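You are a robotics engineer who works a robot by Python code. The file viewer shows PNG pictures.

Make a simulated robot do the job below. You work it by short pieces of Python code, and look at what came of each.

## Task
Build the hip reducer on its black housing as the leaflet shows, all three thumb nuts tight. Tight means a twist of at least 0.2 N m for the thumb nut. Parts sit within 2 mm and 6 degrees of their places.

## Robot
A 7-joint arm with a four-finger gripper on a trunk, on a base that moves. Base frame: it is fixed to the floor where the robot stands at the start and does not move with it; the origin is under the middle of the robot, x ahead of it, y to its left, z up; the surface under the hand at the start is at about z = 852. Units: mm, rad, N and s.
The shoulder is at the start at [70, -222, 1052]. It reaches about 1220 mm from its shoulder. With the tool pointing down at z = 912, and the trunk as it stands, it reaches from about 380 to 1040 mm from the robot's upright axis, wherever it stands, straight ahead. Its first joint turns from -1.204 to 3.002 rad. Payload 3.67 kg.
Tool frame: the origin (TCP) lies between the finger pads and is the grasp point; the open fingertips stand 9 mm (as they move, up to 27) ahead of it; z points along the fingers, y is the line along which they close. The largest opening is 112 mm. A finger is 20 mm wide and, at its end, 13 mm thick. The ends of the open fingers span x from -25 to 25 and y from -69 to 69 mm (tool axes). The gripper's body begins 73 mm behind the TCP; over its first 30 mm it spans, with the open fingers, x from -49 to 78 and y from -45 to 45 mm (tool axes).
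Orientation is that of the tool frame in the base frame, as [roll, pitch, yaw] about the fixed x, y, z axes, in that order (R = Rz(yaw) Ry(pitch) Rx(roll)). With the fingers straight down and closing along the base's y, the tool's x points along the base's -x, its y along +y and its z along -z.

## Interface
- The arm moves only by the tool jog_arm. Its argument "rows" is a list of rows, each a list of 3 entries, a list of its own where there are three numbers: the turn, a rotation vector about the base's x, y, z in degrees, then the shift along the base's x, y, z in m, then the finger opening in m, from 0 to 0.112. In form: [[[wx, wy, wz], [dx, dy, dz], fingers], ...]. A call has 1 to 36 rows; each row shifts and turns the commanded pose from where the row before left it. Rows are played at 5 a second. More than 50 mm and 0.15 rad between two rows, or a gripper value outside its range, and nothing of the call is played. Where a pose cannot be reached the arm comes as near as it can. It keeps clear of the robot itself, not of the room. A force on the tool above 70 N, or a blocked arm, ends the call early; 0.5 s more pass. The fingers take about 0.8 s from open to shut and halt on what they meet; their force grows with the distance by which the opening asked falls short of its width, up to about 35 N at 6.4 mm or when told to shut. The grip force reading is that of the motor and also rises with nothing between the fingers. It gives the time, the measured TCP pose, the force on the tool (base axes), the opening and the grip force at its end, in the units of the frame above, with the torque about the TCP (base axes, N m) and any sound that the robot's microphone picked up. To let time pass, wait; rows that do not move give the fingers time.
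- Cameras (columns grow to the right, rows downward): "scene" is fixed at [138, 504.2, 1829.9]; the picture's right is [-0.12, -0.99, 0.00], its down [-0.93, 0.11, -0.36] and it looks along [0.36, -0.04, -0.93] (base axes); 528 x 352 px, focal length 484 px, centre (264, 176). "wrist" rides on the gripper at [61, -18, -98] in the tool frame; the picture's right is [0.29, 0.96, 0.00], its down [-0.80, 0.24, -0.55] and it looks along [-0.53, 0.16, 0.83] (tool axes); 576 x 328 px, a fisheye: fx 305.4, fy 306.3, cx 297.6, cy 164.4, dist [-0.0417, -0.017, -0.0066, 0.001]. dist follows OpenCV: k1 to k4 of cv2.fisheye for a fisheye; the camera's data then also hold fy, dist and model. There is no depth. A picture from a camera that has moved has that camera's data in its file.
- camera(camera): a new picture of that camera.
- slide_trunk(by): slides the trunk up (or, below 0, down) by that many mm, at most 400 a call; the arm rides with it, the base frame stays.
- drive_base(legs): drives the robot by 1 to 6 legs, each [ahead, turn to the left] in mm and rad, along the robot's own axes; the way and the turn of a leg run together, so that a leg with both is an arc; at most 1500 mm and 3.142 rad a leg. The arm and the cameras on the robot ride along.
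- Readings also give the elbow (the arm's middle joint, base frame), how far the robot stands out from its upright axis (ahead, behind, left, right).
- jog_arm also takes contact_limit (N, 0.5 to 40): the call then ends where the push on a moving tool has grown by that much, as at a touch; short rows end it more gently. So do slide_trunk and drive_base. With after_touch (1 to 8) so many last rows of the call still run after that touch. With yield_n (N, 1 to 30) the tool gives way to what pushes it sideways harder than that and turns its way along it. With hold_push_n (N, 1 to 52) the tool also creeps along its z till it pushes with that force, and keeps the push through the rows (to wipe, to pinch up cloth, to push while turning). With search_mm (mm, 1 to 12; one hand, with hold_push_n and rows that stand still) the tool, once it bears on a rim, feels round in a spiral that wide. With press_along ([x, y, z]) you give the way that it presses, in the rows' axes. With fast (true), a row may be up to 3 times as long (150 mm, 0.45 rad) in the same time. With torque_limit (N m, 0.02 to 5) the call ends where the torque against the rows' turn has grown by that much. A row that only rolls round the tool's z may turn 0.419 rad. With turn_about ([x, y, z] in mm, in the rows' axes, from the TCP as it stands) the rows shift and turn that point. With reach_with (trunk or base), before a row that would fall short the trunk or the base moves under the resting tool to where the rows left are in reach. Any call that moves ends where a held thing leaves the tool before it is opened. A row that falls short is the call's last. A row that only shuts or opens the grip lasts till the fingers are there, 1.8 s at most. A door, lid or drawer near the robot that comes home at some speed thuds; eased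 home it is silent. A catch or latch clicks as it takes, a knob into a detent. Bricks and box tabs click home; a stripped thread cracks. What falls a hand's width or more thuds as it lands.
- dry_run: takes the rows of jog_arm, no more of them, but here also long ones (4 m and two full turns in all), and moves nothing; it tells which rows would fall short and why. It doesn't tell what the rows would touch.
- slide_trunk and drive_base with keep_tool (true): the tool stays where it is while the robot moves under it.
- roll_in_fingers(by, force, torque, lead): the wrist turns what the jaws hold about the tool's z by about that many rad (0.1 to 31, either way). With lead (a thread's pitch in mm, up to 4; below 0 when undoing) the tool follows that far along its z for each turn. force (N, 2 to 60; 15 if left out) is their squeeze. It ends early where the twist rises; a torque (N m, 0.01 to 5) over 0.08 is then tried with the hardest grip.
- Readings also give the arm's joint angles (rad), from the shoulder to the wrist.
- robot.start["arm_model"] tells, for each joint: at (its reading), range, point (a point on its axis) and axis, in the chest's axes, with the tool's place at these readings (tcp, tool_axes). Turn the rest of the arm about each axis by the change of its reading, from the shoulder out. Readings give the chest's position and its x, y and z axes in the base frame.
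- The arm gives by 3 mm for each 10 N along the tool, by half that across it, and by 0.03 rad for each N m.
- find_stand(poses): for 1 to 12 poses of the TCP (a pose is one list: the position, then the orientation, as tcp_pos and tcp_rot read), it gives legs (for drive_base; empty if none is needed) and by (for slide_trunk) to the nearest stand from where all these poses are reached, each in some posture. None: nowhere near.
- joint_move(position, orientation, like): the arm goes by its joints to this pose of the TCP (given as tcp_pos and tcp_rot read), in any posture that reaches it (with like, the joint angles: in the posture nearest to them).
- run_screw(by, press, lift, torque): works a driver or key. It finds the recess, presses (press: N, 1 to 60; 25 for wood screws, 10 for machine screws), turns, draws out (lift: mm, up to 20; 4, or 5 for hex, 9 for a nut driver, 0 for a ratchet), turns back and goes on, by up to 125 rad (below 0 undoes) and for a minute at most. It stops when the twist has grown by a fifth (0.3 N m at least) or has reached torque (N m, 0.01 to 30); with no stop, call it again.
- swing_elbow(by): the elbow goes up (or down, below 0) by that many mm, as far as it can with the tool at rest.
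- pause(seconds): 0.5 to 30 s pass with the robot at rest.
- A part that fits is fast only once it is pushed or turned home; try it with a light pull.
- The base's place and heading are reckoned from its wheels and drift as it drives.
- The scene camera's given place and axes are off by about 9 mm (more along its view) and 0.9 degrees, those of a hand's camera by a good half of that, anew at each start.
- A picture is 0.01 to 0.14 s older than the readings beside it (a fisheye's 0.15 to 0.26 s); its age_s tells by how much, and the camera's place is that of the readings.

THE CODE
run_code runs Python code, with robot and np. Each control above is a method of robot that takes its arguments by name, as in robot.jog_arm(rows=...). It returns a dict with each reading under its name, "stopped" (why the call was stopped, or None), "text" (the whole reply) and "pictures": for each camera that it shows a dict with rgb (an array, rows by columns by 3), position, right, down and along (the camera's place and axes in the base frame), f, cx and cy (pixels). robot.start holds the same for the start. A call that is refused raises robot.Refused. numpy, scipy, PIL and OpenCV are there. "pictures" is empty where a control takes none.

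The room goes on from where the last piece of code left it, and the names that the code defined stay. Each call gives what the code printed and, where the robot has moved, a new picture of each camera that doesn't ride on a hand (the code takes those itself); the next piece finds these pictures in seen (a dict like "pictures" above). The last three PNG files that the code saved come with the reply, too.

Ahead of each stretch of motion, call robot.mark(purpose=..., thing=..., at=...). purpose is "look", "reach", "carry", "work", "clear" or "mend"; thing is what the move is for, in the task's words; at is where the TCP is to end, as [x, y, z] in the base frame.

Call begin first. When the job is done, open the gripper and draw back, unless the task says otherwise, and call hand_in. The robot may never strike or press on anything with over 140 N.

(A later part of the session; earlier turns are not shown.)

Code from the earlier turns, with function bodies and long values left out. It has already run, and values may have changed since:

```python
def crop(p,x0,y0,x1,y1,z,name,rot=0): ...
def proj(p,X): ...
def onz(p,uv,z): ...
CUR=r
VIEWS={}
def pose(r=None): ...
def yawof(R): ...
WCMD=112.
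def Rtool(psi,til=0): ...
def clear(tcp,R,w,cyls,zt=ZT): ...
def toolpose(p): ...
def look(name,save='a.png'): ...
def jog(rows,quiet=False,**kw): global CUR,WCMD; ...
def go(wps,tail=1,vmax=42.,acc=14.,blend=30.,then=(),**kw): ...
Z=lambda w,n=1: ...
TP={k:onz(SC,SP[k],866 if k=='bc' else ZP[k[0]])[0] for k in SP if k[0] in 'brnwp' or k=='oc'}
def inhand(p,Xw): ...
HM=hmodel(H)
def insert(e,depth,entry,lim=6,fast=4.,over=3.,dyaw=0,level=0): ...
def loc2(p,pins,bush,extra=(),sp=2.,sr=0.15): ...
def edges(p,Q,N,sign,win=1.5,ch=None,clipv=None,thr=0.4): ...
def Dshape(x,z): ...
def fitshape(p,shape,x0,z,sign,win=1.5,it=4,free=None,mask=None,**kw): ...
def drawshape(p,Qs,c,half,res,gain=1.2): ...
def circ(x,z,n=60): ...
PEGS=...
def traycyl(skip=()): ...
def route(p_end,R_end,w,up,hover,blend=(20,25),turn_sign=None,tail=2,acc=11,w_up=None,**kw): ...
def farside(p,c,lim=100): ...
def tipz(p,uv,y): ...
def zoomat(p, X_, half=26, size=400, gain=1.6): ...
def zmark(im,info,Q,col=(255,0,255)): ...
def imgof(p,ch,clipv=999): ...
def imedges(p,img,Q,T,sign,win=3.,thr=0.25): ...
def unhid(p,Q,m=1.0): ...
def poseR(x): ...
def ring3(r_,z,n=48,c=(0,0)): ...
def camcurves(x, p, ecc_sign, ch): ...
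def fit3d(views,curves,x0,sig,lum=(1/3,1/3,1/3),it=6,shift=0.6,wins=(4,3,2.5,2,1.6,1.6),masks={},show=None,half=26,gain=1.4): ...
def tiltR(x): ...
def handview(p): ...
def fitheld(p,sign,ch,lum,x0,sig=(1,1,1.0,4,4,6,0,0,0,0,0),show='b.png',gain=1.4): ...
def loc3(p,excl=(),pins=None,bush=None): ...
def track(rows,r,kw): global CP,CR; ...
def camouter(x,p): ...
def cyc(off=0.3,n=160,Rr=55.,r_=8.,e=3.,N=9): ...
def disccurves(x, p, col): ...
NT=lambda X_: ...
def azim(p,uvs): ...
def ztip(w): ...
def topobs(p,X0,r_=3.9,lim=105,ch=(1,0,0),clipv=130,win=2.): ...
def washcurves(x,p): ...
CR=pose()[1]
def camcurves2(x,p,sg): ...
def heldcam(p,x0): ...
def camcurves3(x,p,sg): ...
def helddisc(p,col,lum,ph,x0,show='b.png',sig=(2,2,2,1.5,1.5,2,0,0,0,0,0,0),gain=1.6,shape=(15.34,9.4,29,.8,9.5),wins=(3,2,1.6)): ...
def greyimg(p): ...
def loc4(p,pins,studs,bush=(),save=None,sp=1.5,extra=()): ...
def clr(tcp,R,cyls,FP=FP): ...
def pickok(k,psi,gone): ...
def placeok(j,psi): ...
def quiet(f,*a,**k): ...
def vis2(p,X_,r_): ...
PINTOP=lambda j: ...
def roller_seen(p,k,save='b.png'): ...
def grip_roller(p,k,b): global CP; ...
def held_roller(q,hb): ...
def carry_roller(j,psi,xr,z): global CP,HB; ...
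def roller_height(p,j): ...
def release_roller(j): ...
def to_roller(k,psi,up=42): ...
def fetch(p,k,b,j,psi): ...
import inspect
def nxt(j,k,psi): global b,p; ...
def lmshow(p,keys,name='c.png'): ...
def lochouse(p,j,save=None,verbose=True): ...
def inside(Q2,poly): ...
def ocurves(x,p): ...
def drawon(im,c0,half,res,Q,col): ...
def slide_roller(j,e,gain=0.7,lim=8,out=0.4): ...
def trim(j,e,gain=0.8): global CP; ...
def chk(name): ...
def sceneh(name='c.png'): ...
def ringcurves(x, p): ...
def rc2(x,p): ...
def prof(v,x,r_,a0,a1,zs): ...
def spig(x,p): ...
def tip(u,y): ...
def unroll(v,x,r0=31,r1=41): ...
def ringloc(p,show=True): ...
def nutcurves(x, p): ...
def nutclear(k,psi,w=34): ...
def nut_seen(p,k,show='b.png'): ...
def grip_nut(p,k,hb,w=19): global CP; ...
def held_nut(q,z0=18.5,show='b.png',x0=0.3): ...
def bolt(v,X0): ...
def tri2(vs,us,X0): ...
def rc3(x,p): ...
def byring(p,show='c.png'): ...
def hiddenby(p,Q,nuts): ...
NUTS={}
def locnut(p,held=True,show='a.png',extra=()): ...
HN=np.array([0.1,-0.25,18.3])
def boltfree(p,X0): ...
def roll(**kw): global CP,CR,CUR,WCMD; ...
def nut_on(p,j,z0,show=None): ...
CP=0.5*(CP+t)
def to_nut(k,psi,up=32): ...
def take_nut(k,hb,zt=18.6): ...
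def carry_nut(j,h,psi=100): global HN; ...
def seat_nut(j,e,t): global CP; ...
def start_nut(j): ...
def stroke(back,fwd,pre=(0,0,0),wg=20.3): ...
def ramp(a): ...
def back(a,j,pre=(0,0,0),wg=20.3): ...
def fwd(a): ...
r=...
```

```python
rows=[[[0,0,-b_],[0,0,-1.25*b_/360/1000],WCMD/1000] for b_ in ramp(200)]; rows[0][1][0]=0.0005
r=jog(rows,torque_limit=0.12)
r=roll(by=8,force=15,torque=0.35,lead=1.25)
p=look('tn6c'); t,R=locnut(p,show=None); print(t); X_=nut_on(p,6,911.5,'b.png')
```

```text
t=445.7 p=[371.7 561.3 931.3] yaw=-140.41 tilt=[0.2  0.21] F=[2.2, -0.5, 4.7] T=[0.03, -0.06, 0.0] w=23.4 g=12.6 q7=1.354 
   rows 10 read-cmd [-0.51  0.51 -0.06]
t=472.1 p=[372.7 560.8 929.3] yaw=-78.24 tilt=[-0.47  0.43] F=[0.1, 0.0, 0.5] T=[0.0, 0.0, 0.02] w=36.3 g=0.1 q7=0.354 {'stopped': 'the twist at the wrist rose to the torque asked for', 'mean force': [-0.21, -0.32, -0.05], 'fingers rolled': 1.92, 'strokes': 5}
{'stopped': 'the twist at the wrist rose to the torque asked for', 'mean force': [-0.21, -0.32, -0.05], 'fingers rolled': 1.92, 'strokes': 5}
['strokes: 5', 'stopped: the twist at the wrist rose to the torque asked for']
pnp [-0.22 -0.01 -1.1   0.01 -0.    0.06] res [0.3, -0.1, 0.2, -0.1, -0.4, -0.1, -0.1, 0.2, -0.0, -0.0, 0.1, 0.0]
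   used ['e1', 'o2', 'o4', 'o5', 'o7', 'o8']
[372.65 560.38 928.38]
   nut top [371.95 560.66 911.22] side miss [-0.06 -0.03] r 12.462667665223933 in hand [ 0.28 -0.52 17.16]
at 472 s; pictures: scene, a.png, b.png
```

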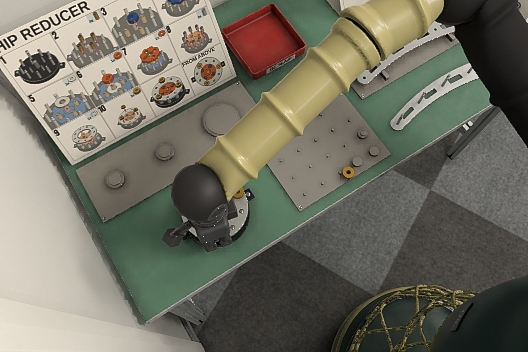

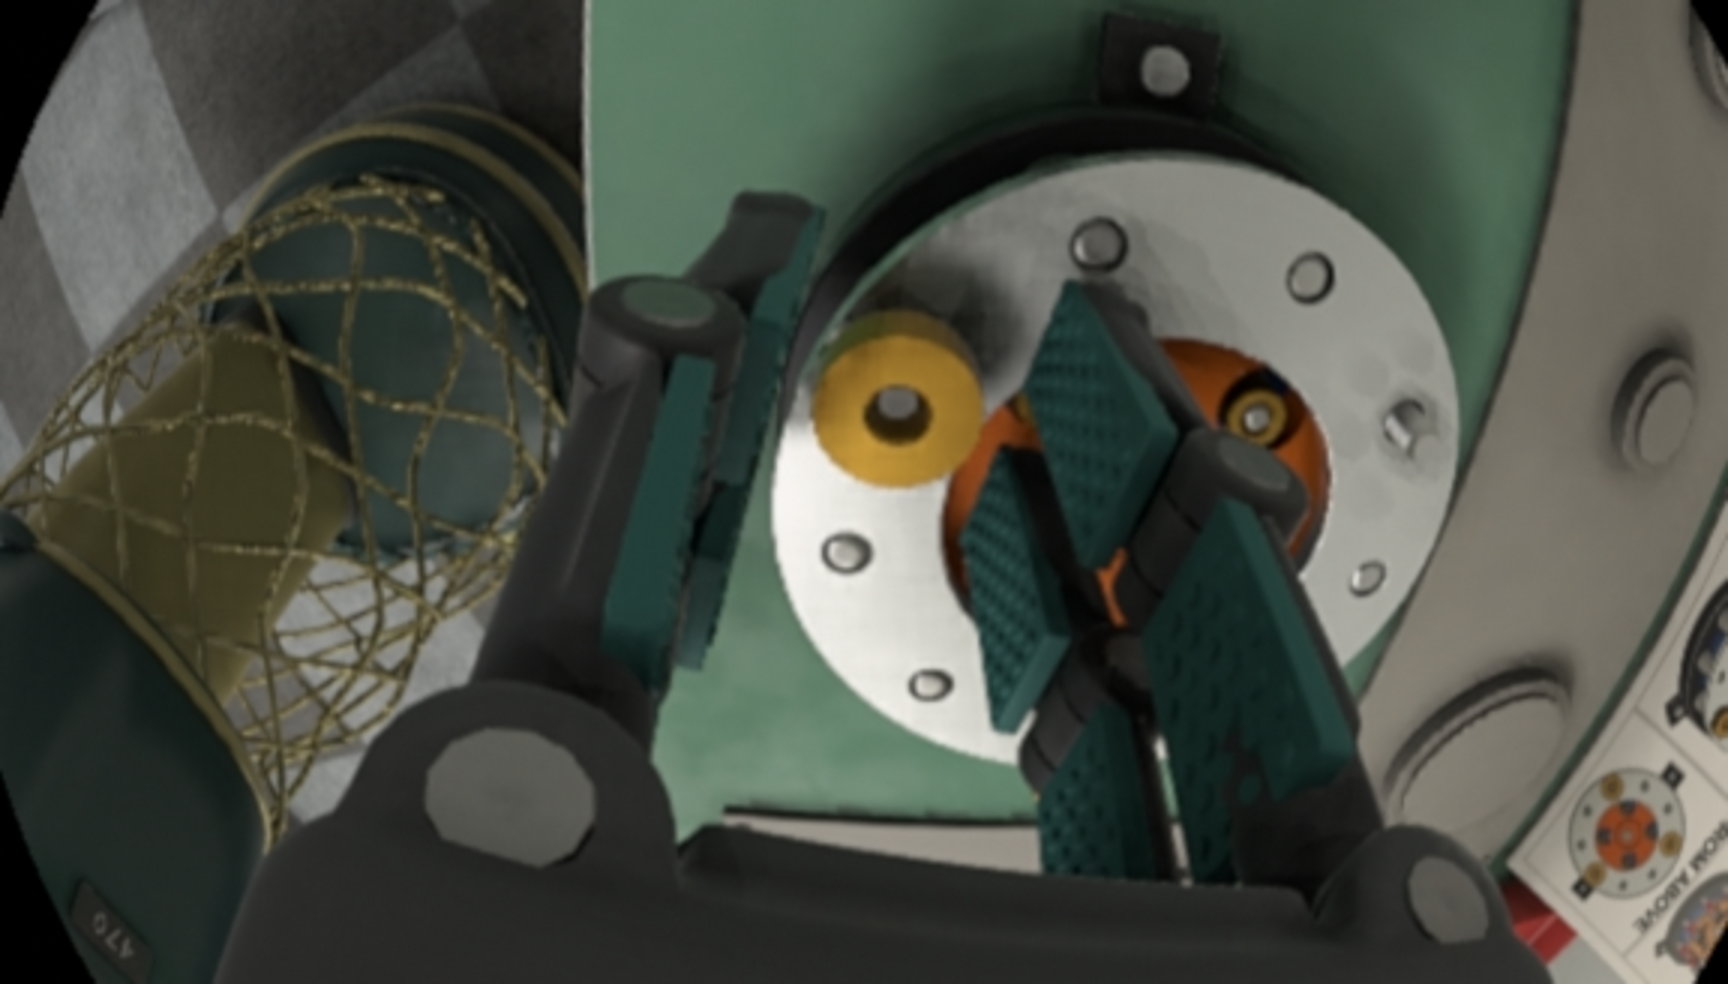

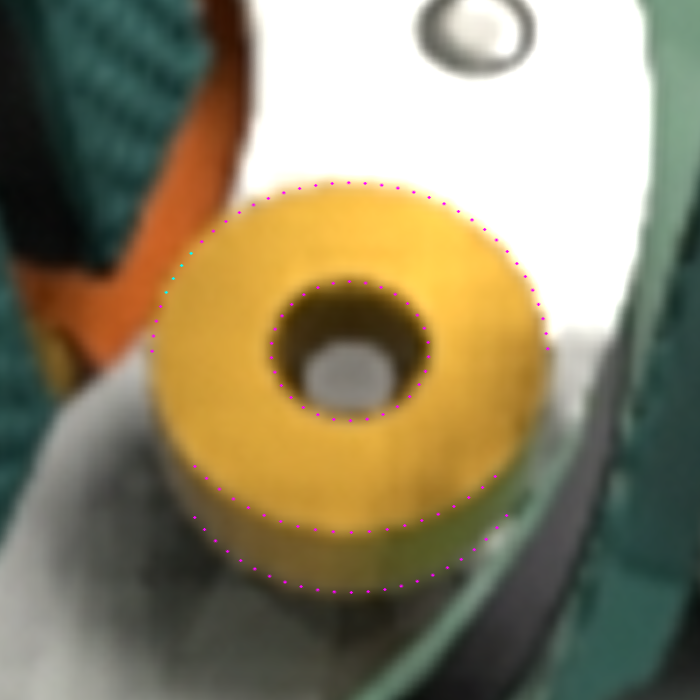

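```python
NUTS[6]=np.r_[HM['o6'][:2],911.3]; CP=0.5*(CP+t)
v=VIEWS['pn1']; B=[np.array(onz(v,np.array(u)/3.-1/3,860)).ravel() for u in ((408,222),(233,190),(459,222))]; print(B, TP['bc'],TP['oc'],TP['n2'])
cy=dict(PEGS); cy['boss']=(np.r_[B[0][:2],861],10.5)
for psi in (40,50,60,68,80,90): print(psi,[clear(TP['n2']+[0,0,19],Rtool(psi),w_,cy,zt=28.5) for w_ in (32,24)])
```

```text
[array([497.82, 238.18, 860.  ]), array([516.46, 196.49, 860.  ]), array([491.55, 247.26, 860.  ])] [557.7 365.3 865.8] [511.  332.8 865.8] [471.67 265.86 869.6 ]
40 [(np.float64(-0.9), 'boss'), (np.float64(1.6), 'pg8')]
50 [(np.float64(-0.9), 'boss'), (np.float64(2.3), 'boss')]
60 [(np.float64(-0.9), 'boss'), (np.float64(1.0), 'boss')]
68 [(np.float64(-0.9), 'boss'), (np.float64(-0.8), 'boss')]
80 [(np.float64(-0.9), 'boss'), (np.float64(-0.9), 'boss')]
90 [(np.float64(-0.9), 'boss'), (np.float64(-0.9), 'boss')]
at 472 s; pictures: none, as the robot has not moved
```

```python
p=to_nut('n2',55)
hb=held_nut(p,36); t,R=toolpose(p); hb2=inhand(p,np.array(onz(p,proj(p,t+R@hb)[0],869.6)).ravel()); print('by reading',hb2, t-CP)
```

```text
t=477.3 p=[471.1 266.  906.4] yaw=54.87 tilt=[-0.25  0.1 ] F=[0.3, -1.0, 0.6] T=[0.02, 0.01, 0.01] w=34.3 g=0.1 q7=-1.936 {'mean force': [0.07, 0.12, -0.11]}
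   rows 25 read-cmd [-0.74 -0.1   0.8 ]
   nut in hand [ 0.38 -1.88 38.63] [12.62  4.71  9.24]
by reading [ 1.22 -2.14 36.7 ] [0.17 0.16 0.59]
at 477 s; pictures: scene, a.png, b.png
```

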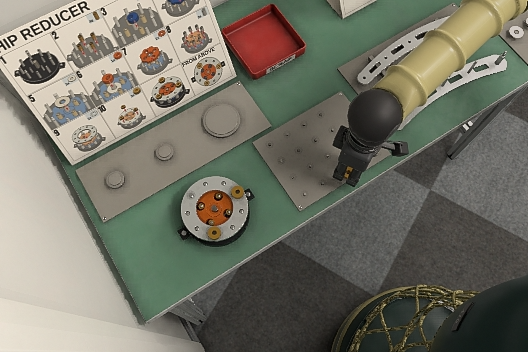

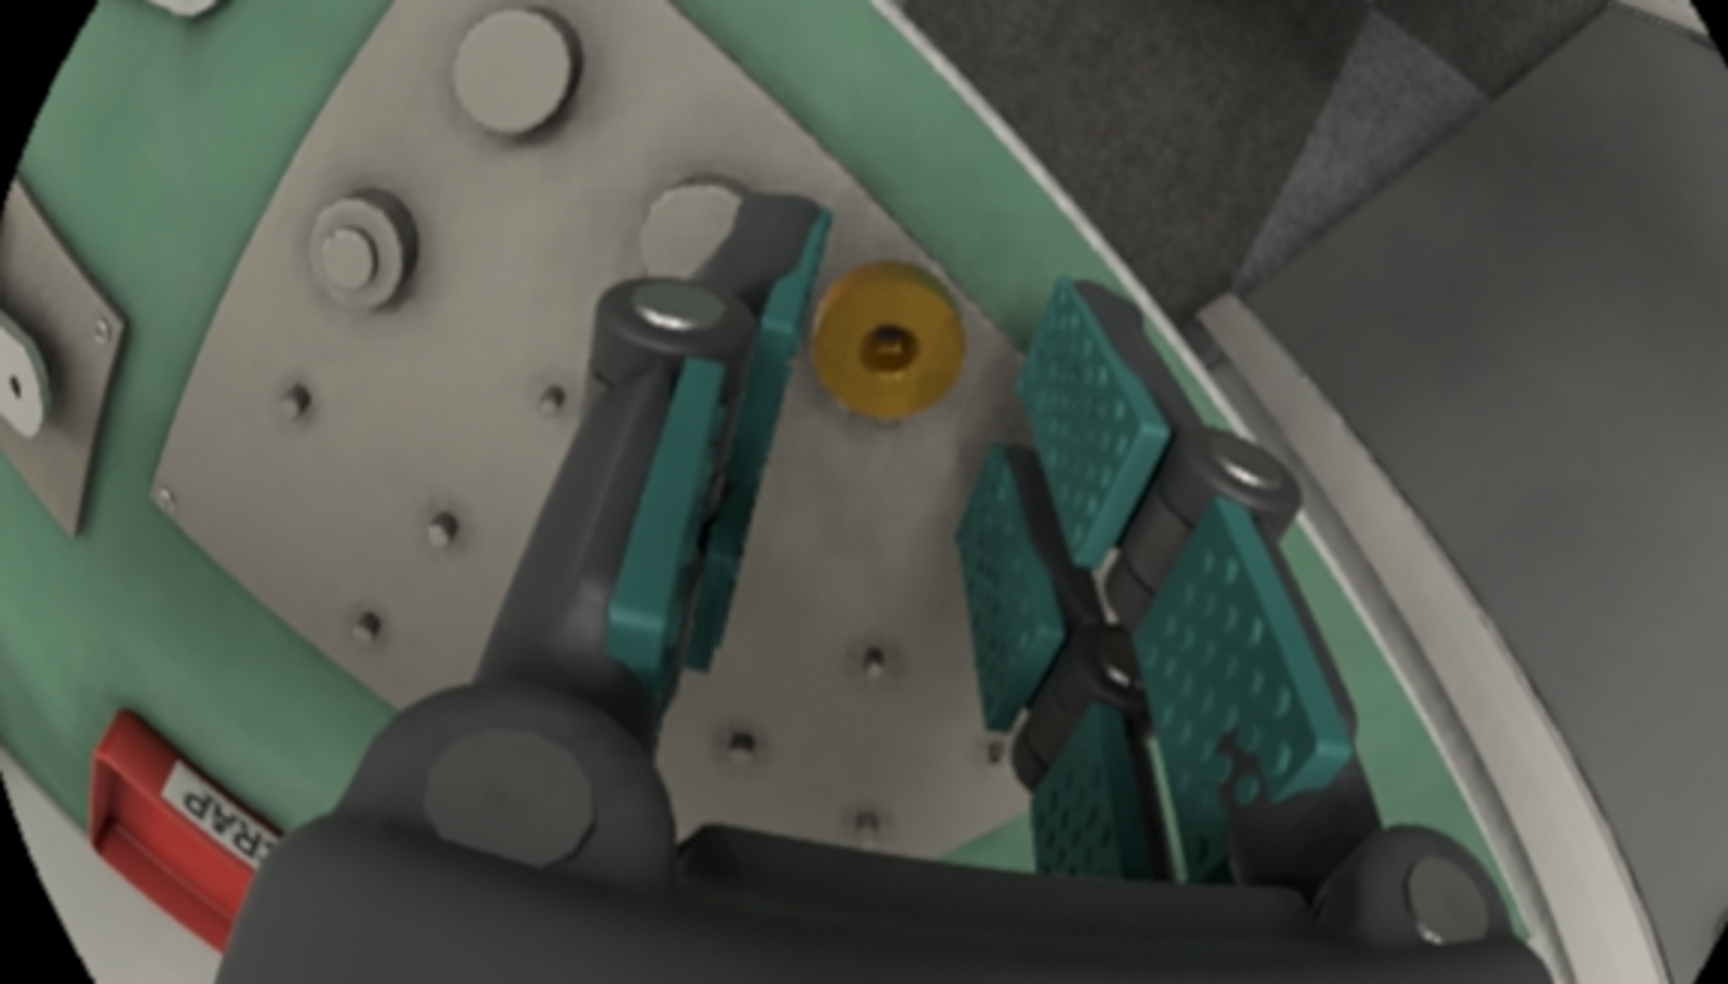

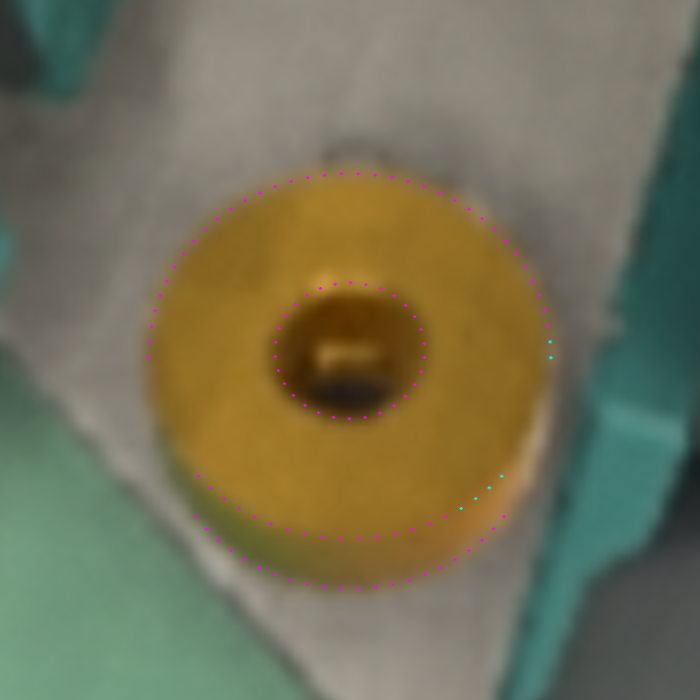

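```python
exec(inspect.getsource(take_nut).replace('30.5','32.5').replace('0.0305','0.0325'))
q,h=take_nut('n2',[0.9,-2.0,37.3],zt=20.8)
if abs(h[0]-0.25)<1.0 and CUR['width']<24.4:
    p=carry_nut(3,h); t,R=locnut(p,show='c.png'); e=t+R@(HN+[0,0,15])-np.r_[HM['o3'][:2],906.5]; print(t,e,CP)
```

```text
t=478.6 p=[472.1 265.3 891. ] yaw=54.87 tilt=[-0.31  0.01] F=[-0.4, 0.2, 0.3] T=[-0.02, 0.03, -0.01] w=32.0 g=0.1 q7=-1.934 {'mean force': [-0.59, -0.25, 0.73]}
   rows 6 read-cmd [-0.69  0.7   1.79]
   nut in hand [ 1.32  0.23 21.97] [12.62  4.79  9.4 ]
t=480.0 p=[471.5 266.2 891.7] yaw=54.92 tilt=[0.19 0.01] F=[-0.2, 0.5, 0.2] T=[-0.02, -0.02, 0.04] w=23.6 g=20.4 q7=-1.927 {'mean force': [0.04, 0.17, 0.35]}
   rows 3 read-cmd [-0.58  2.36  2.22]
   nut in hand [-0.   -0.26 21.52] [12.62  4.55  9.24]
   if y=-0.2 [-0.19 -0.2  21.91]
t=483.3 p=[459.4 601.3 946.7] yaw=99.96 tilt=[-0.36  0.17] F=[-0.9, 0.0, -1.0] T=[0.0, 0.02, -0.02] w=23.6 g=19.8 q7=-2.868 {'mean force': [-0.16, 0.22, -0.41]}
   rows 16 read-cmd [ 0.6   2.11 -1.52]
pnp [-1.23 -1.12  0.87 -0.01  0.02  0.04] res [0.1, 0.5, -0.0, 0.3, 0.1, -0.6, 0.2, 0.2, -0.4, -0.7]
   used ['o2', 'o7', 'i0', 'i2', 'i3']
[458.51 600.41 947.23] [-0.49  1.31  4.02] [458.89 599.51 947.99]
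at 483 s; pictures: scene, b.png, a.png, c.png
```

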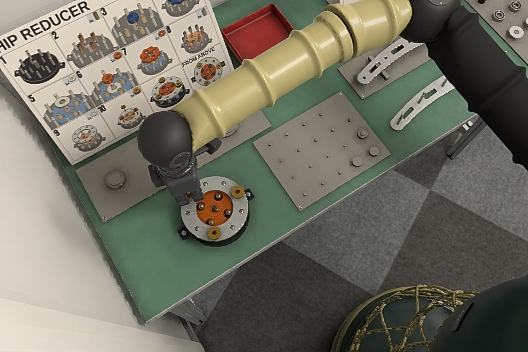

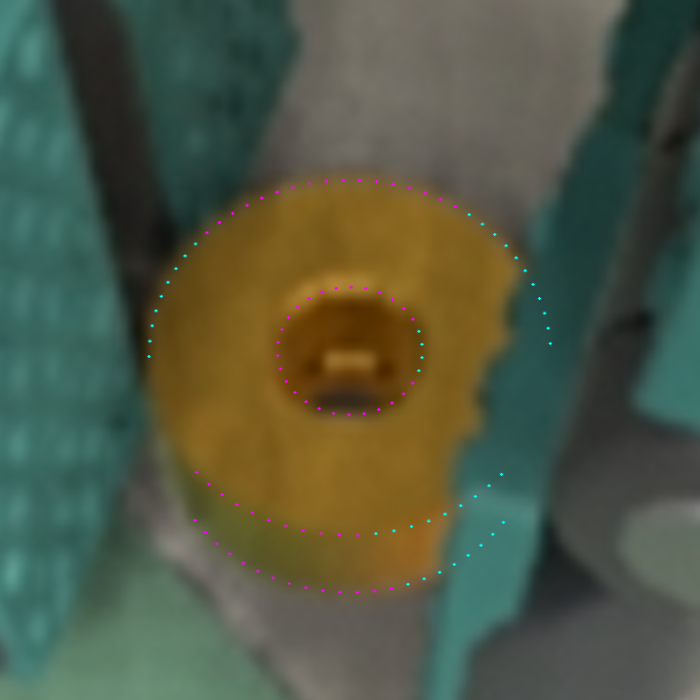

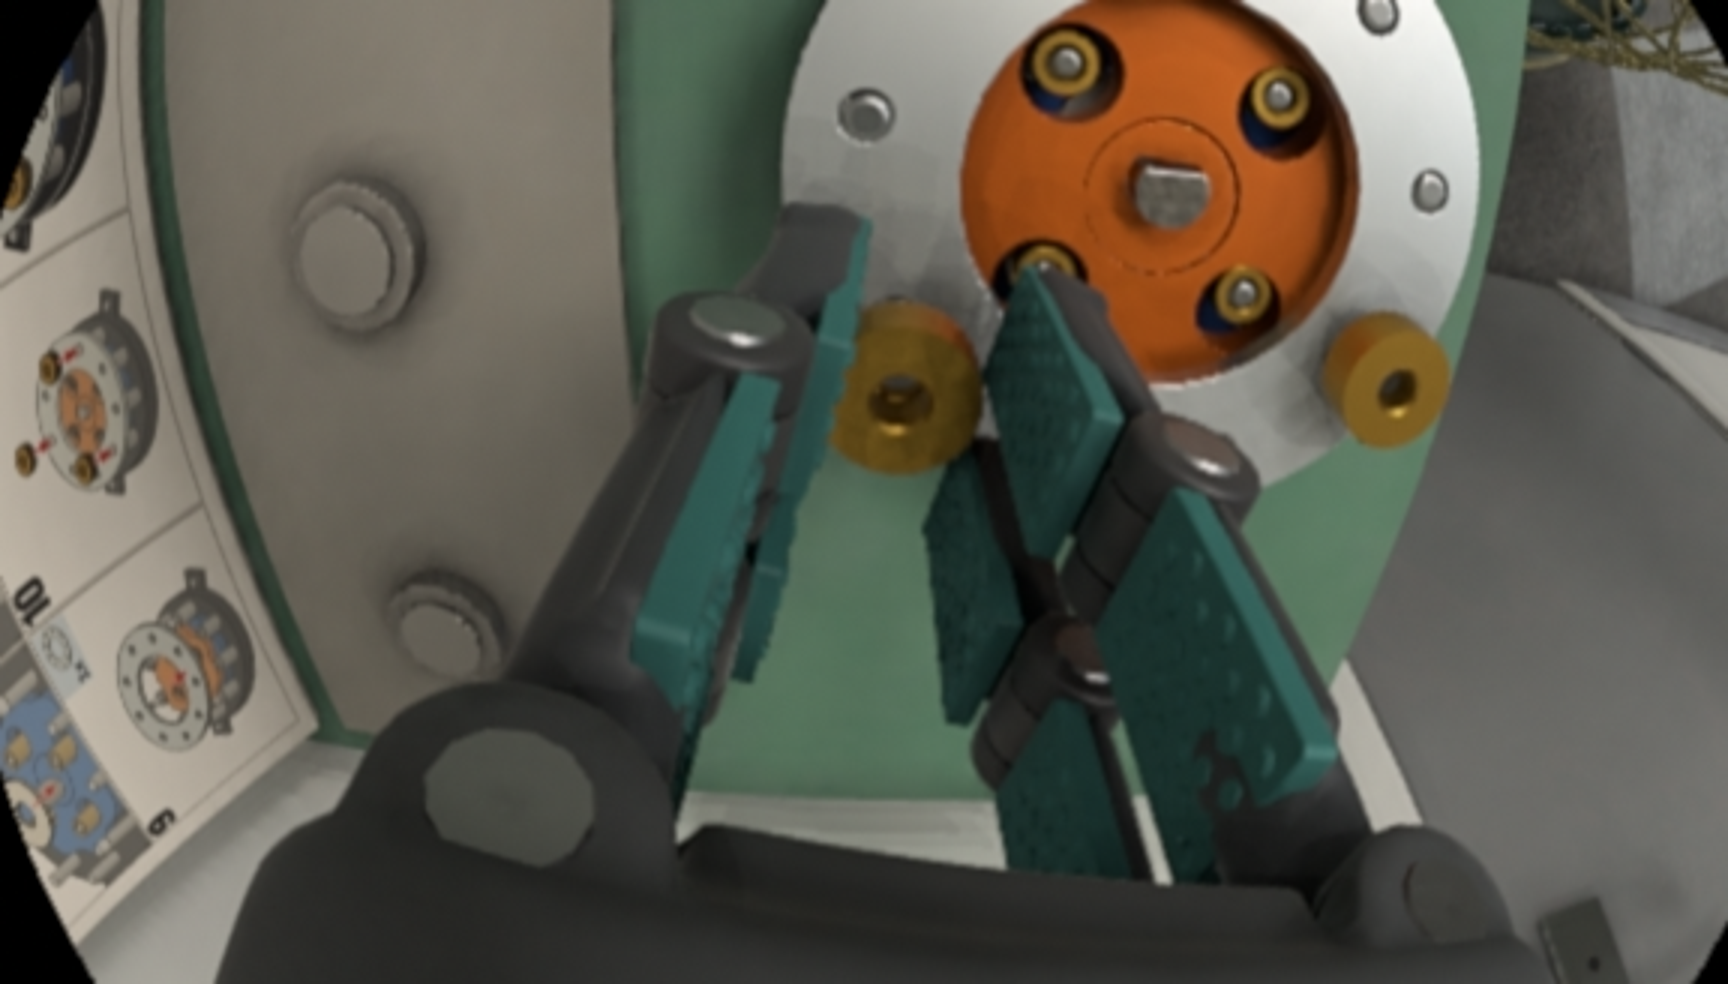

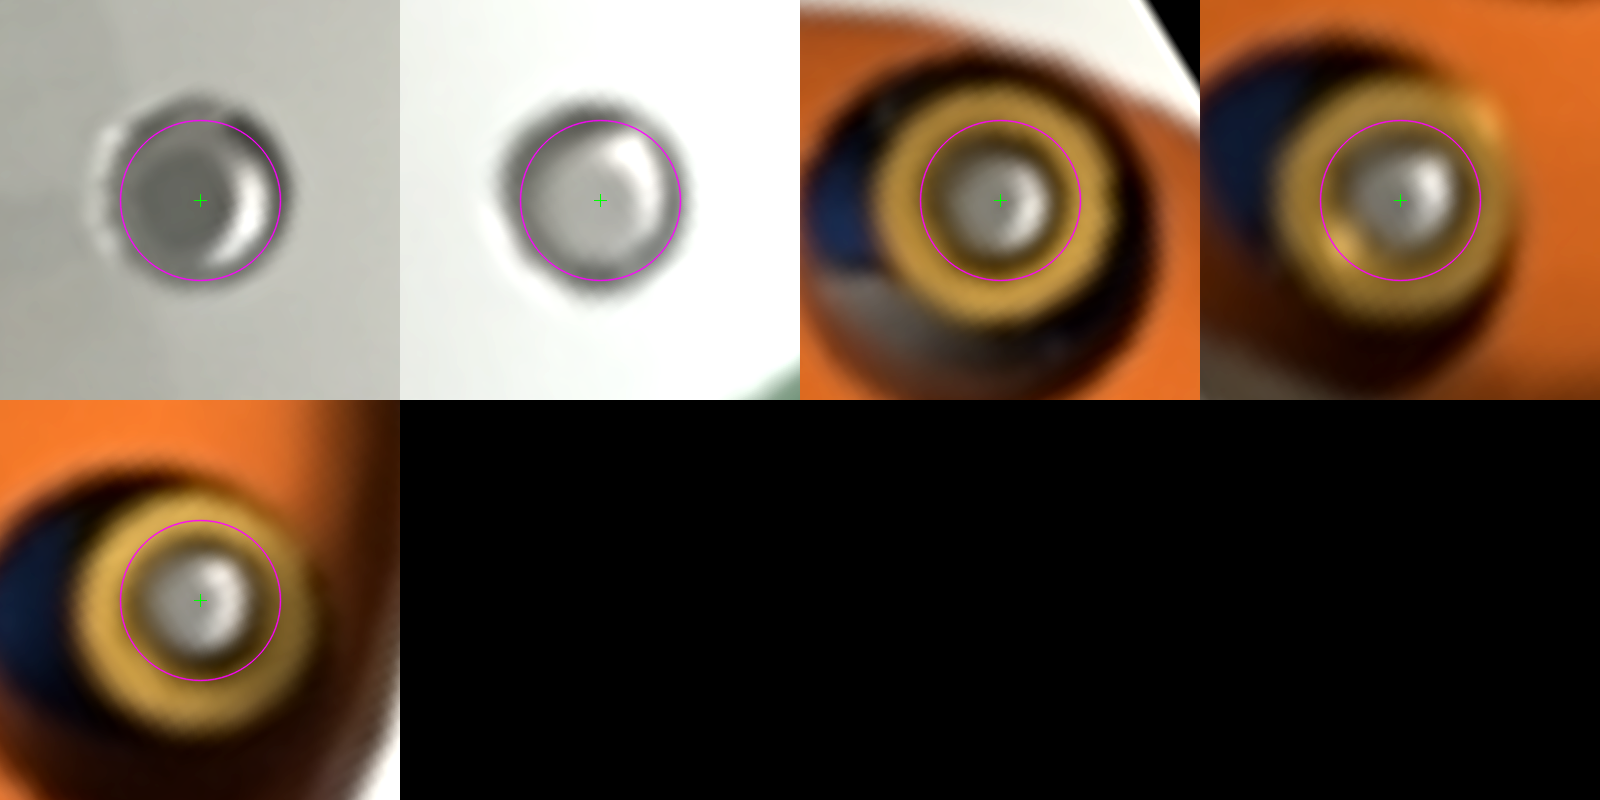

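```python
exec(inspect.getsource(start_nut).replace('3.38-','2.15-'))
r,e=seat_nut(3,e,t)
if r['stopped'] and e[2]<-2.2:
    r=start_nut(3); print(r['elbow'])
else: crop(VIEWS['hn3b'],0,0,576,328,3,'a.png')
```

```text
t=485.2 p=[458.2 599.  940.4] yaw=99.96 tilt=[-0.36  0.17] F=[-0.3, 1.2, -0.6] T=[0.03, -0.01, -0.03] w=23.6 g=20.4 q7=-2.864 {'stopped': 'stopped in row 7: the force on the tool changed by as much as was asked'}
   rows 9 read-cmd [-0.65 -0.5   5.78]
pnp [ 0.22 -0.43 -1.83  0.   -0.04  0.08] res [0.2, 1.1, -0.1, 0.2, 0.2, -0.6, 0.1, 0.2, -0.5, -0.8]
   used ['o2', 'o7', 'i0', 'i2', 'i3']
[459.05 599.38 938.5 ] [ 0.07  0.3  -4.71]
t=489.8 p=[458.5 599.8 937.6] yaw=172.95 tilt=[-0.27  0.18] F=[1.1, 2.0, 4.6] T=[0.16, 0.0, 0.02] w=23.6 g=20.5 q7=1.915 
   rows 16 read-cmd [-0.55  0.42 -0.9 ]
turned 287.2810384785947
[531.3, 166.3, 1352.7]
at 490 s; pictures: scene
```

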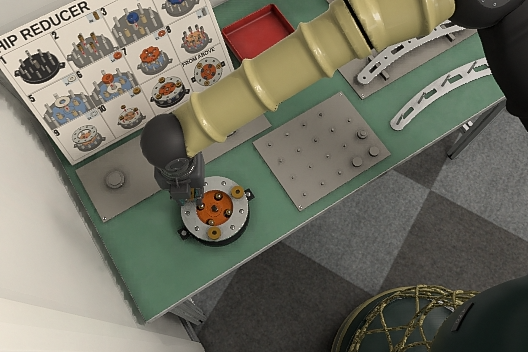

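```python
tot=287
for i in range(4):
    X_=back(272,3,pre=(0.1,0.2,-1.5) if i==0 else (0,0,0))
    if X_[2]>917.2 or CUR['width']>25: print('CHECK'); break
    r=fwd(272); tot+=272
    if r['stopped']: break
print(tot)
```

```text
t=494.1 p=[457.6 598.8 933.8] yaw=84.89 tilt=[0.04 0.05] F=[-0.2, 1.9, -0.3] T=[0.02, 0.01, -0.04] w=24.1 g=17.1 q7=-2.602 
   rows 15 read-cmd [-1.28 -0.99 -2.3 ]
pnp [ 0.67 -0.88 -0.15 -0.01 -0.02  0.02] res [0.1, 0.3, 0.2, -0.0, -0.1, 0.2, -0.2, -0.6, -0.0, -0.0]
   used ['o2', 'o5', 'o7', 'i0', 'i2']
   tool [458.66 598.08 933.96]
   nut top [458.89 599.3  915.84] side miss [-0.09 -0.02] r 12.589905655030881 in hand [-1.2  -0.13 18.13]
t=497.1 p=[460.3 600.5 933.3] yaw=172.78 tilt=[-0.22  0.06] F=[-1.0, 4.6, -0.4] T=[0.22, 0.05, 0.0] w=23.5 g=15.4 q7=1.927 
   rows 13 read-cmd [ 1.61  0.86 -1.51]
t=501.7 p=[460.1 600.  933. ] yaw=85.00 tilt=[-0.13  0.18] F=[-2.9, 1.0, 0.0] T=[-0.01, 0.05, 0.0] w=23.5 g=15.3 q7=-2.602 
   rows 15 read-cmd [ 1.17  0.23 -1.58]
pnp [-0.57 -0.97  0.09 -0.01 -0.01  0.07] res [0.1, 0.4, 0.1, -0.2, -0.2, 0.1, -0.2, -0.5, 0.2, 0.1]
   used ['o2', 'o5', 'o7', 'i0', 'i2']
   tool [458.89 598.85 932.5 ]
   nut top [458.81 599.28 914.79] side miss [-0.17 -0.04] r 12.613936211589587 in hand [-0.36  0.07 17.71]
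t=504.7 p=[458.8 601.3 931.6] yaw=172.72 tilt=[-0.16  0.11] F=[-1.3, 2.9, -0.6] T=[0.17, 0.03, 0.04] w=23.5 g=15.0 q7=1.941 
   rows 13 read-cmd [-0.3   1.49 -1.8 ]
t=508.8 p=[458.9 599.1 932.9] yaw=84.89 tilt=[-0.03  0.  ] F=[-1.6, 0.8, 1.3] T=[0.0, -0.03, 0.0] w=23.5 g=13.5 q7=-2.599 
   rows 15 read-cmd [-0.16 -0.93 -0.23]
pnp [-0.41 -1.12 -0.74 -0.   -0.02  0.22] res [0.2, 0.8, 0.2, -0.1, -0.2, -0.1, -0.3, -0.5, 0.1, 0.0]
   used ['o2', 'o5', 'o7', 'i0', 'i2']
   tool [458.85 598.96 931.87]
   nut top [459.03 599.34 912.83] side miss [0.05 0.01] r 13.305252401859514 in hand [-0.37 -0.16 19.03]
t=511.8 p=[459.  599.2 930.4] yaw=172.61 tilt=[-0.04  0.15] F=[-0.4, 2.5, -0.4] T=[0.16, 0.02, 0.04] w=23.5 g=13.0 q7=1.946 
   rows 13 read-cmd [-0.03 -0.69 -1.75]
t=515.9 p=[459.  598.8 929.9] yaw=85.00 tilt=[-0.06  0.35] F=[-0.5, 4.0, 1.6] T=[0.04, -0.05, -0.04] w=23.5 g=13.8 q7=-2.601 
   rows 15 read-cmd [-0.03 -0.99 -1.99]
pnp [ 0.17 -0.39 -0.06 -0.   -0.02  0.06] res [-0.0, 0.4, 0.2, -0.2, -0.2, 0.1, -0.0, -0.6, 0.1, 0.1]
   used ['o2', 'o5', 'o7', 'i0', 'i2']
   tool [458.86 598.91 930.4 ]
   nut top [458.81 599.28 912.4 ] side miss [-0.17 -0.04] r 13.049345449798485 in hand [-0.26  0.07 18.  ]
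t=519.1 p=[458.9 600.  929.7] yaw=172.61 tilt=[-0.1   0.11] F=[-1.9, 0.1, 0.9] T=[0.03, 0.04, 0.03] w=23.5 g=12.9 q7=1.958 
   rows 13 read-cmd [-0.12  0.36 -0.95]
1375
at 519 s; pictures: scene, b.png
```

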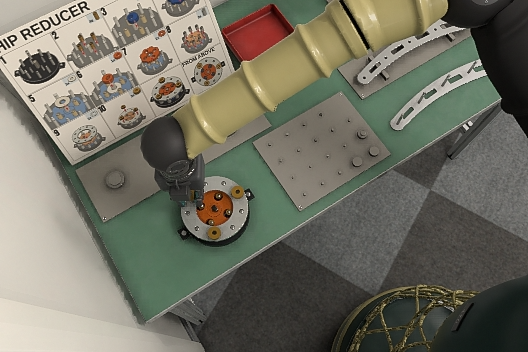

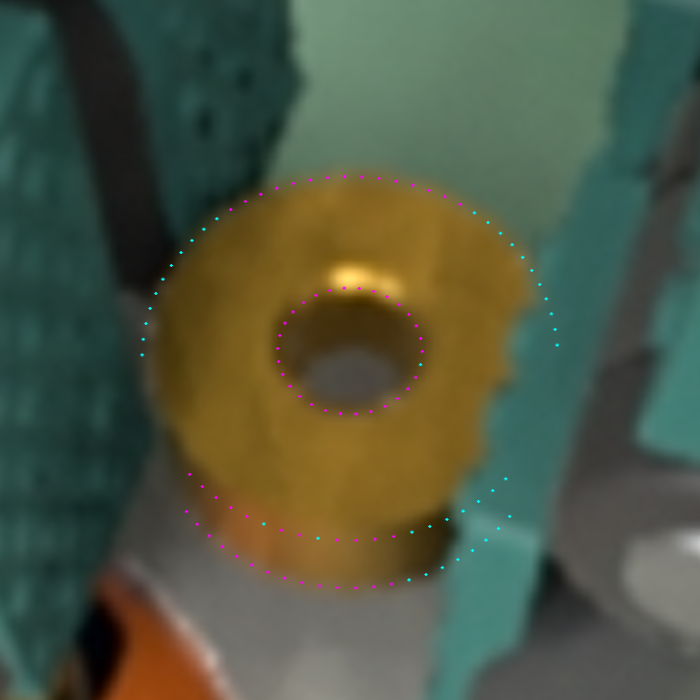

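```python
r=roll(by=8,force=15,torque=0.35,lead=1.25)
p=look('tn3c'); t,R=locnut(p,show=None); print(t); X_=nut_on(p,3,911.5,'b.png')
```

```text
t=538.1 p=[458.6 600.5 927.1] yaw=-67.47 tilt=[-0.59 -0.31] F=[1.0, -0.6, 0.1] T=[0.0, 0.0, -0.02] w=35.9 g=0.1 q7=0.0 {'stopped': 'the twist at the wrist rose to the torque asked for', 'mean force': [-0.23, -0.15, 0.09], 'fingers rolled': 1.972, 'strokes': 3}
{'stopped': 'the twist at the wrist rose to the torque asked for', 'mean force': [-0.23, -0.15, 0.09], 'fingers rolled': 1.972, 'strokes': 3}
['strokes: 3', 'stopped: the twist at the wrist rose to the torque asked for']
pnp [ 0.42  0.16 -0.26  0.04 -0.01  0.07] res [0.1, 0.0, -0.2, 0.0, 0.0, -0.1, 0.1, -0.1, -0.2, -0.1, 0.5, 0.1]
   used ['o2', 'o5', 'o7', 'o8', 'i2', 'i3']
[459.41 600.04 927.34]
   nut top [459.25 599.54 910.75] side miss [0.26 0.22] r 12.545867512847062 in hand [-0.39 -0.15 16.6 ]
at 538 s; pictures: scene, a.png, b.png
```

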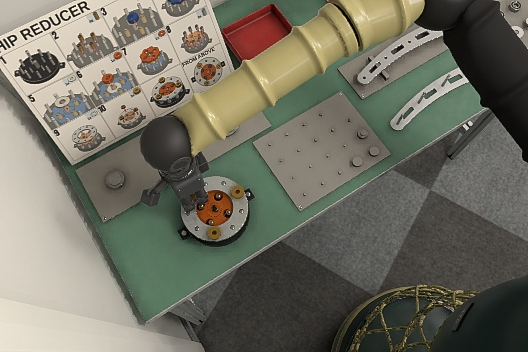

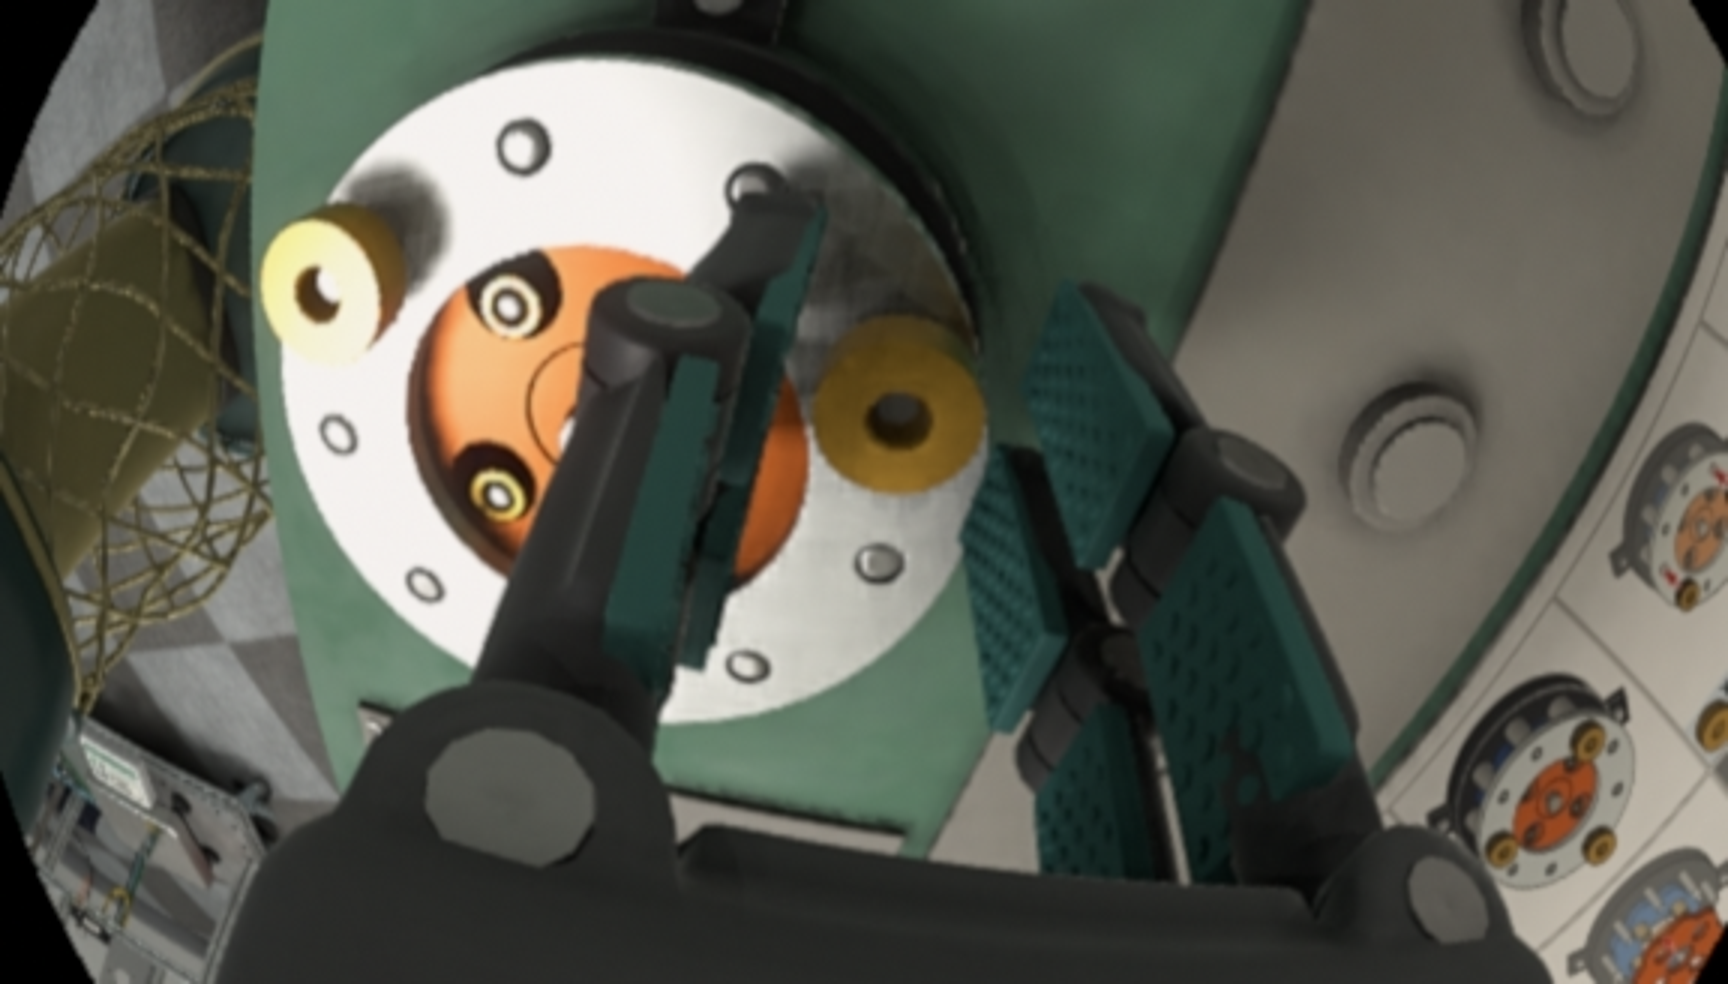

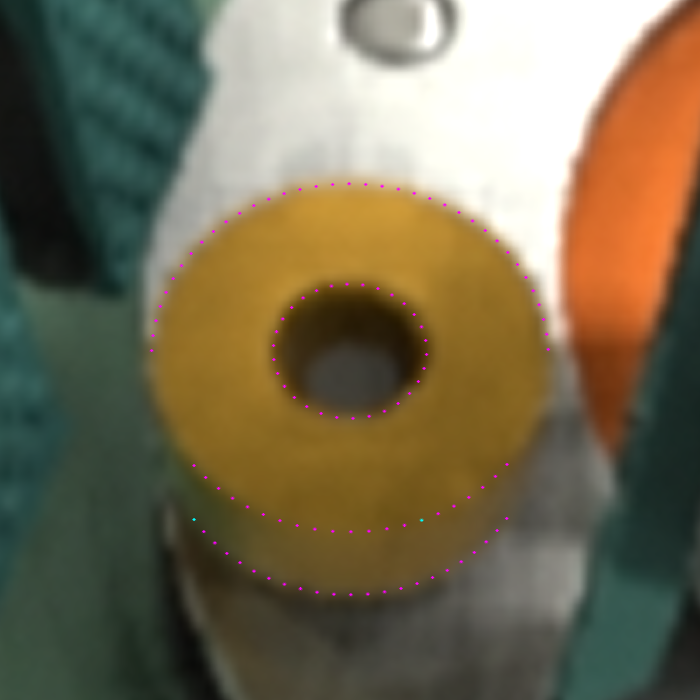

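```python
NUTS[3]=np.r_[HM['o3'][:2],911.2]; CP=0.5*(CP+t)
R=Rtool(-62); tg=np.r_[HM['o0'][:2],911.4]-R@[0.2,-0.2,18.5]
robot.mark(purpose='reach',thing='thumb nut',at=tg.tolist())
go([(CP+[0,0,30],CR,36),(tg+[0,0,30],R,36),(tg,R,36)],acc=9,blend=[12,12],tail=2)
p=look('cn0'); t,R=locnut(p,held=False,show=None); print(t); X_=nut_on(p,0,911.4,'b.png')
```

```text
t=540.2 p=[448.4 504.5 930.8] yaw=-62.26 tilt=[ 0.06 -0.03] F=[-0.2, -0.2, -0.6] T=[0.0, 0.0, 0.01] w=35.9 g=0.0 q7=0.019 {'mean force': [-0.09, -0.06, -0.23]}
   rows 10 read-cmd [-0.82 -0.1   0.9 ]
pnp [ 0.39 -0.57 -1.13 -0.03  0.01  0.08] res [0.0, -0.7, 0.0, 0.2, 0.0, 0.2]
   used ['o2', 'i0', 'i3']
[448.67 503.99 929.83]
   nut top [448.97 504.7  911.68] side miss [0.02 0.02] r 12.534061202590502 in hand [ 0.53  0.58 18.15]
at 540 s; pictures: scene, a.png, b.png
```

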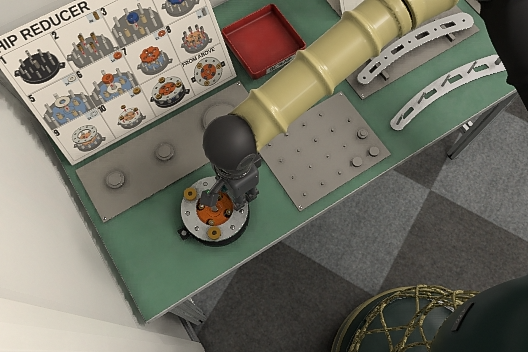

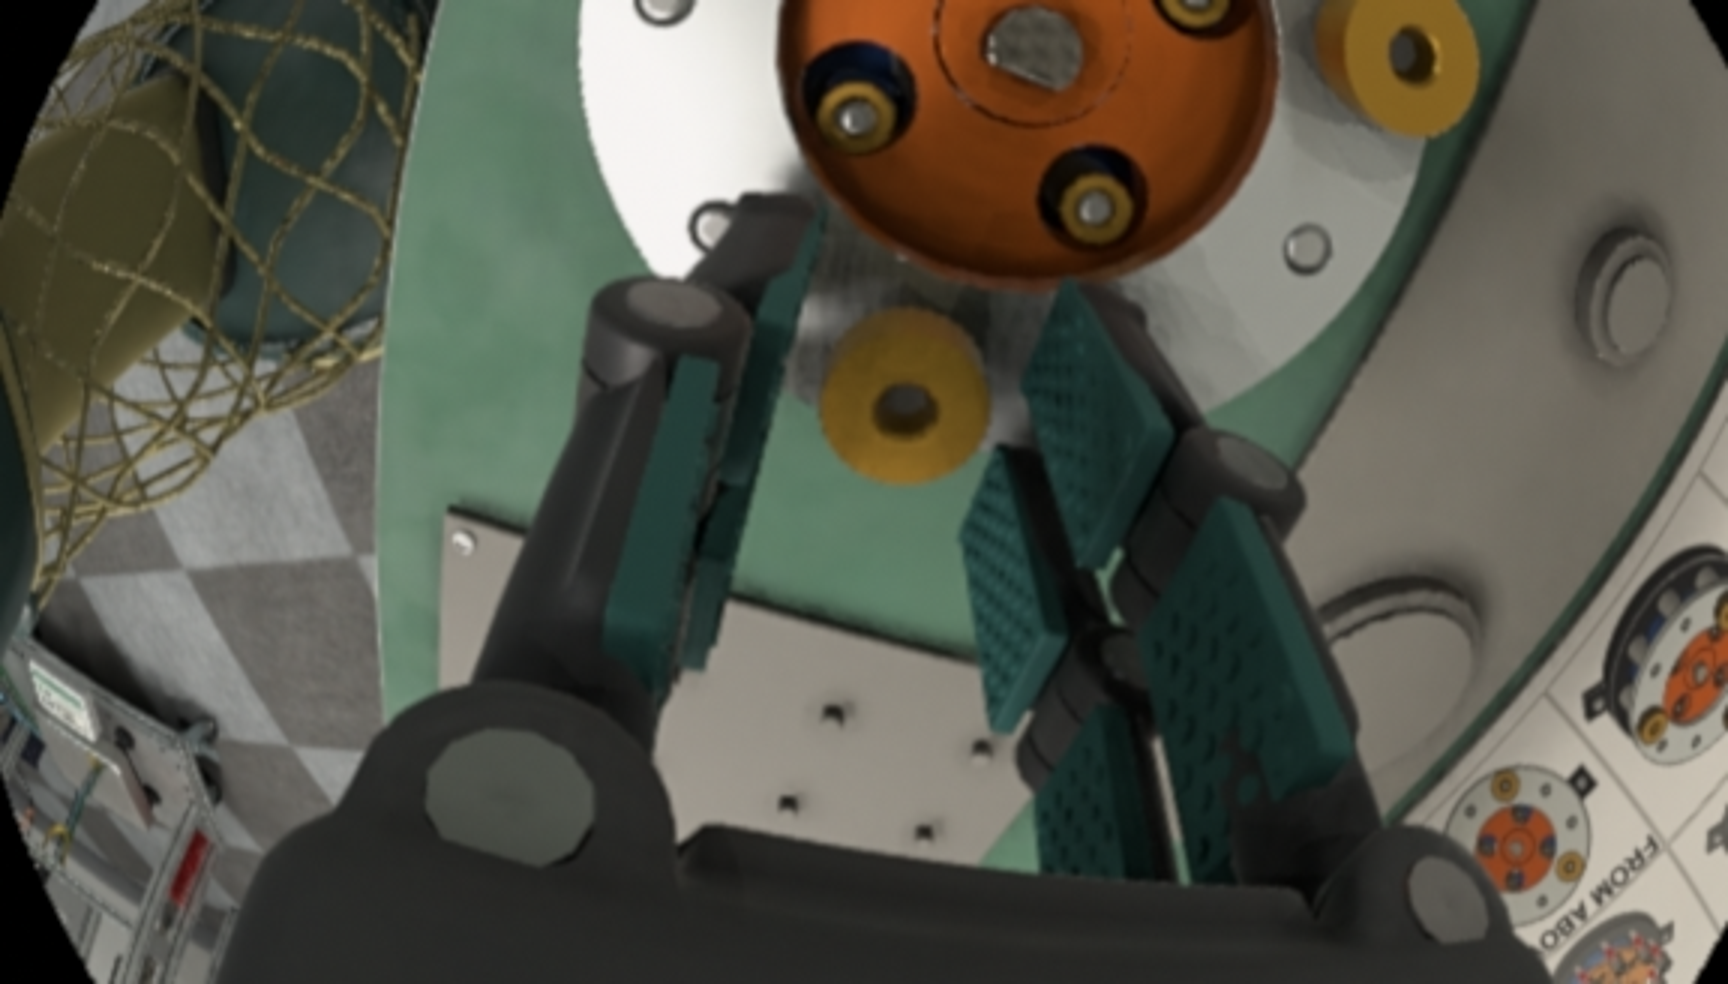

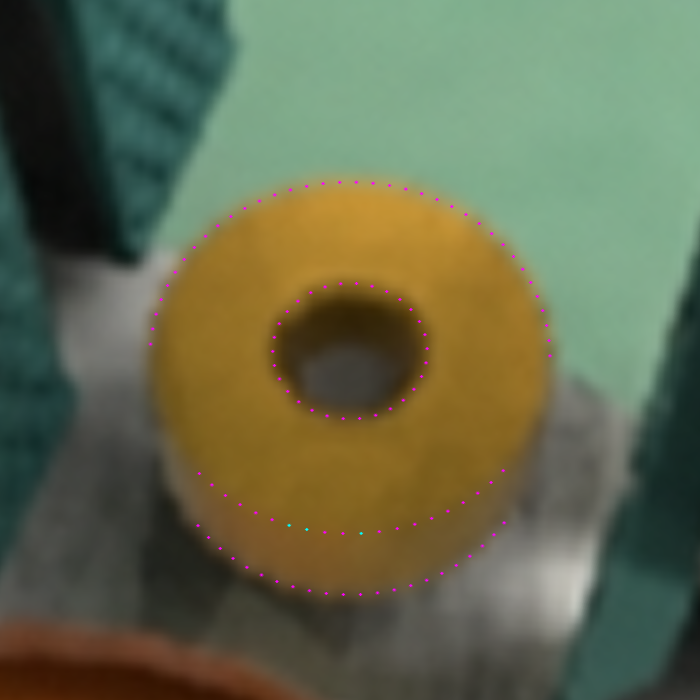

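```python
robot.mark(purpose='work',thing='thumb nut',at=[449,504.6,930])
d=toolpose(p)[1]@np.array([0.2,0.6,0])/1000
r0=jog([[[0,0,0],d.tolist(),0.015]]+Z(15,1))
r=jog([[[0,0,-0.5],[0,0,0],0.015]]*20,torque_limit=0.3); print(r['text'][-220:])
print('turned',yawof(pose(r0)[1])-yawof(pose(r)[1]))
```

```text
t=541.2 p=[448.8 504.7 930.5] yaw=-62.26 tilt=[ 0.11 -0.14] F=[0.1, -2.5, -0.1] T=[-0.08, 0.05, -0.06] w=23.8 g=30.3 q7=0.017 
   rows 2 read-cmd [-0.74 -0.35  0.46]
t=543.0 p=[448.7 504.9 930.5] yaw=-63.92 tilt=[ 0.06 -0.04] F=[-1.5, 0.9, 1.7] T=[-0.04, 0.01, -0.1] w=23.8 g=28.8 q7=0.044 {'stopped': 'stopped in row 5: the torque grew by the amount asked'}
   rows 20 read-cmd [-0.73 -0.09  0.4 ]
hest position: [-0.0, -0.5, 1053.6]
chest axes: [[0.7235, 0.6903, -0.0001], [-0.6903, 0.7235, 0.0002], [0.0002, 0.0, 1.0]]
stopped in row 5: the torque grew by the amount asked; the commanded pose is now the measured one
turned 1.6615776058794083
at 543 s; pictures: scene
```

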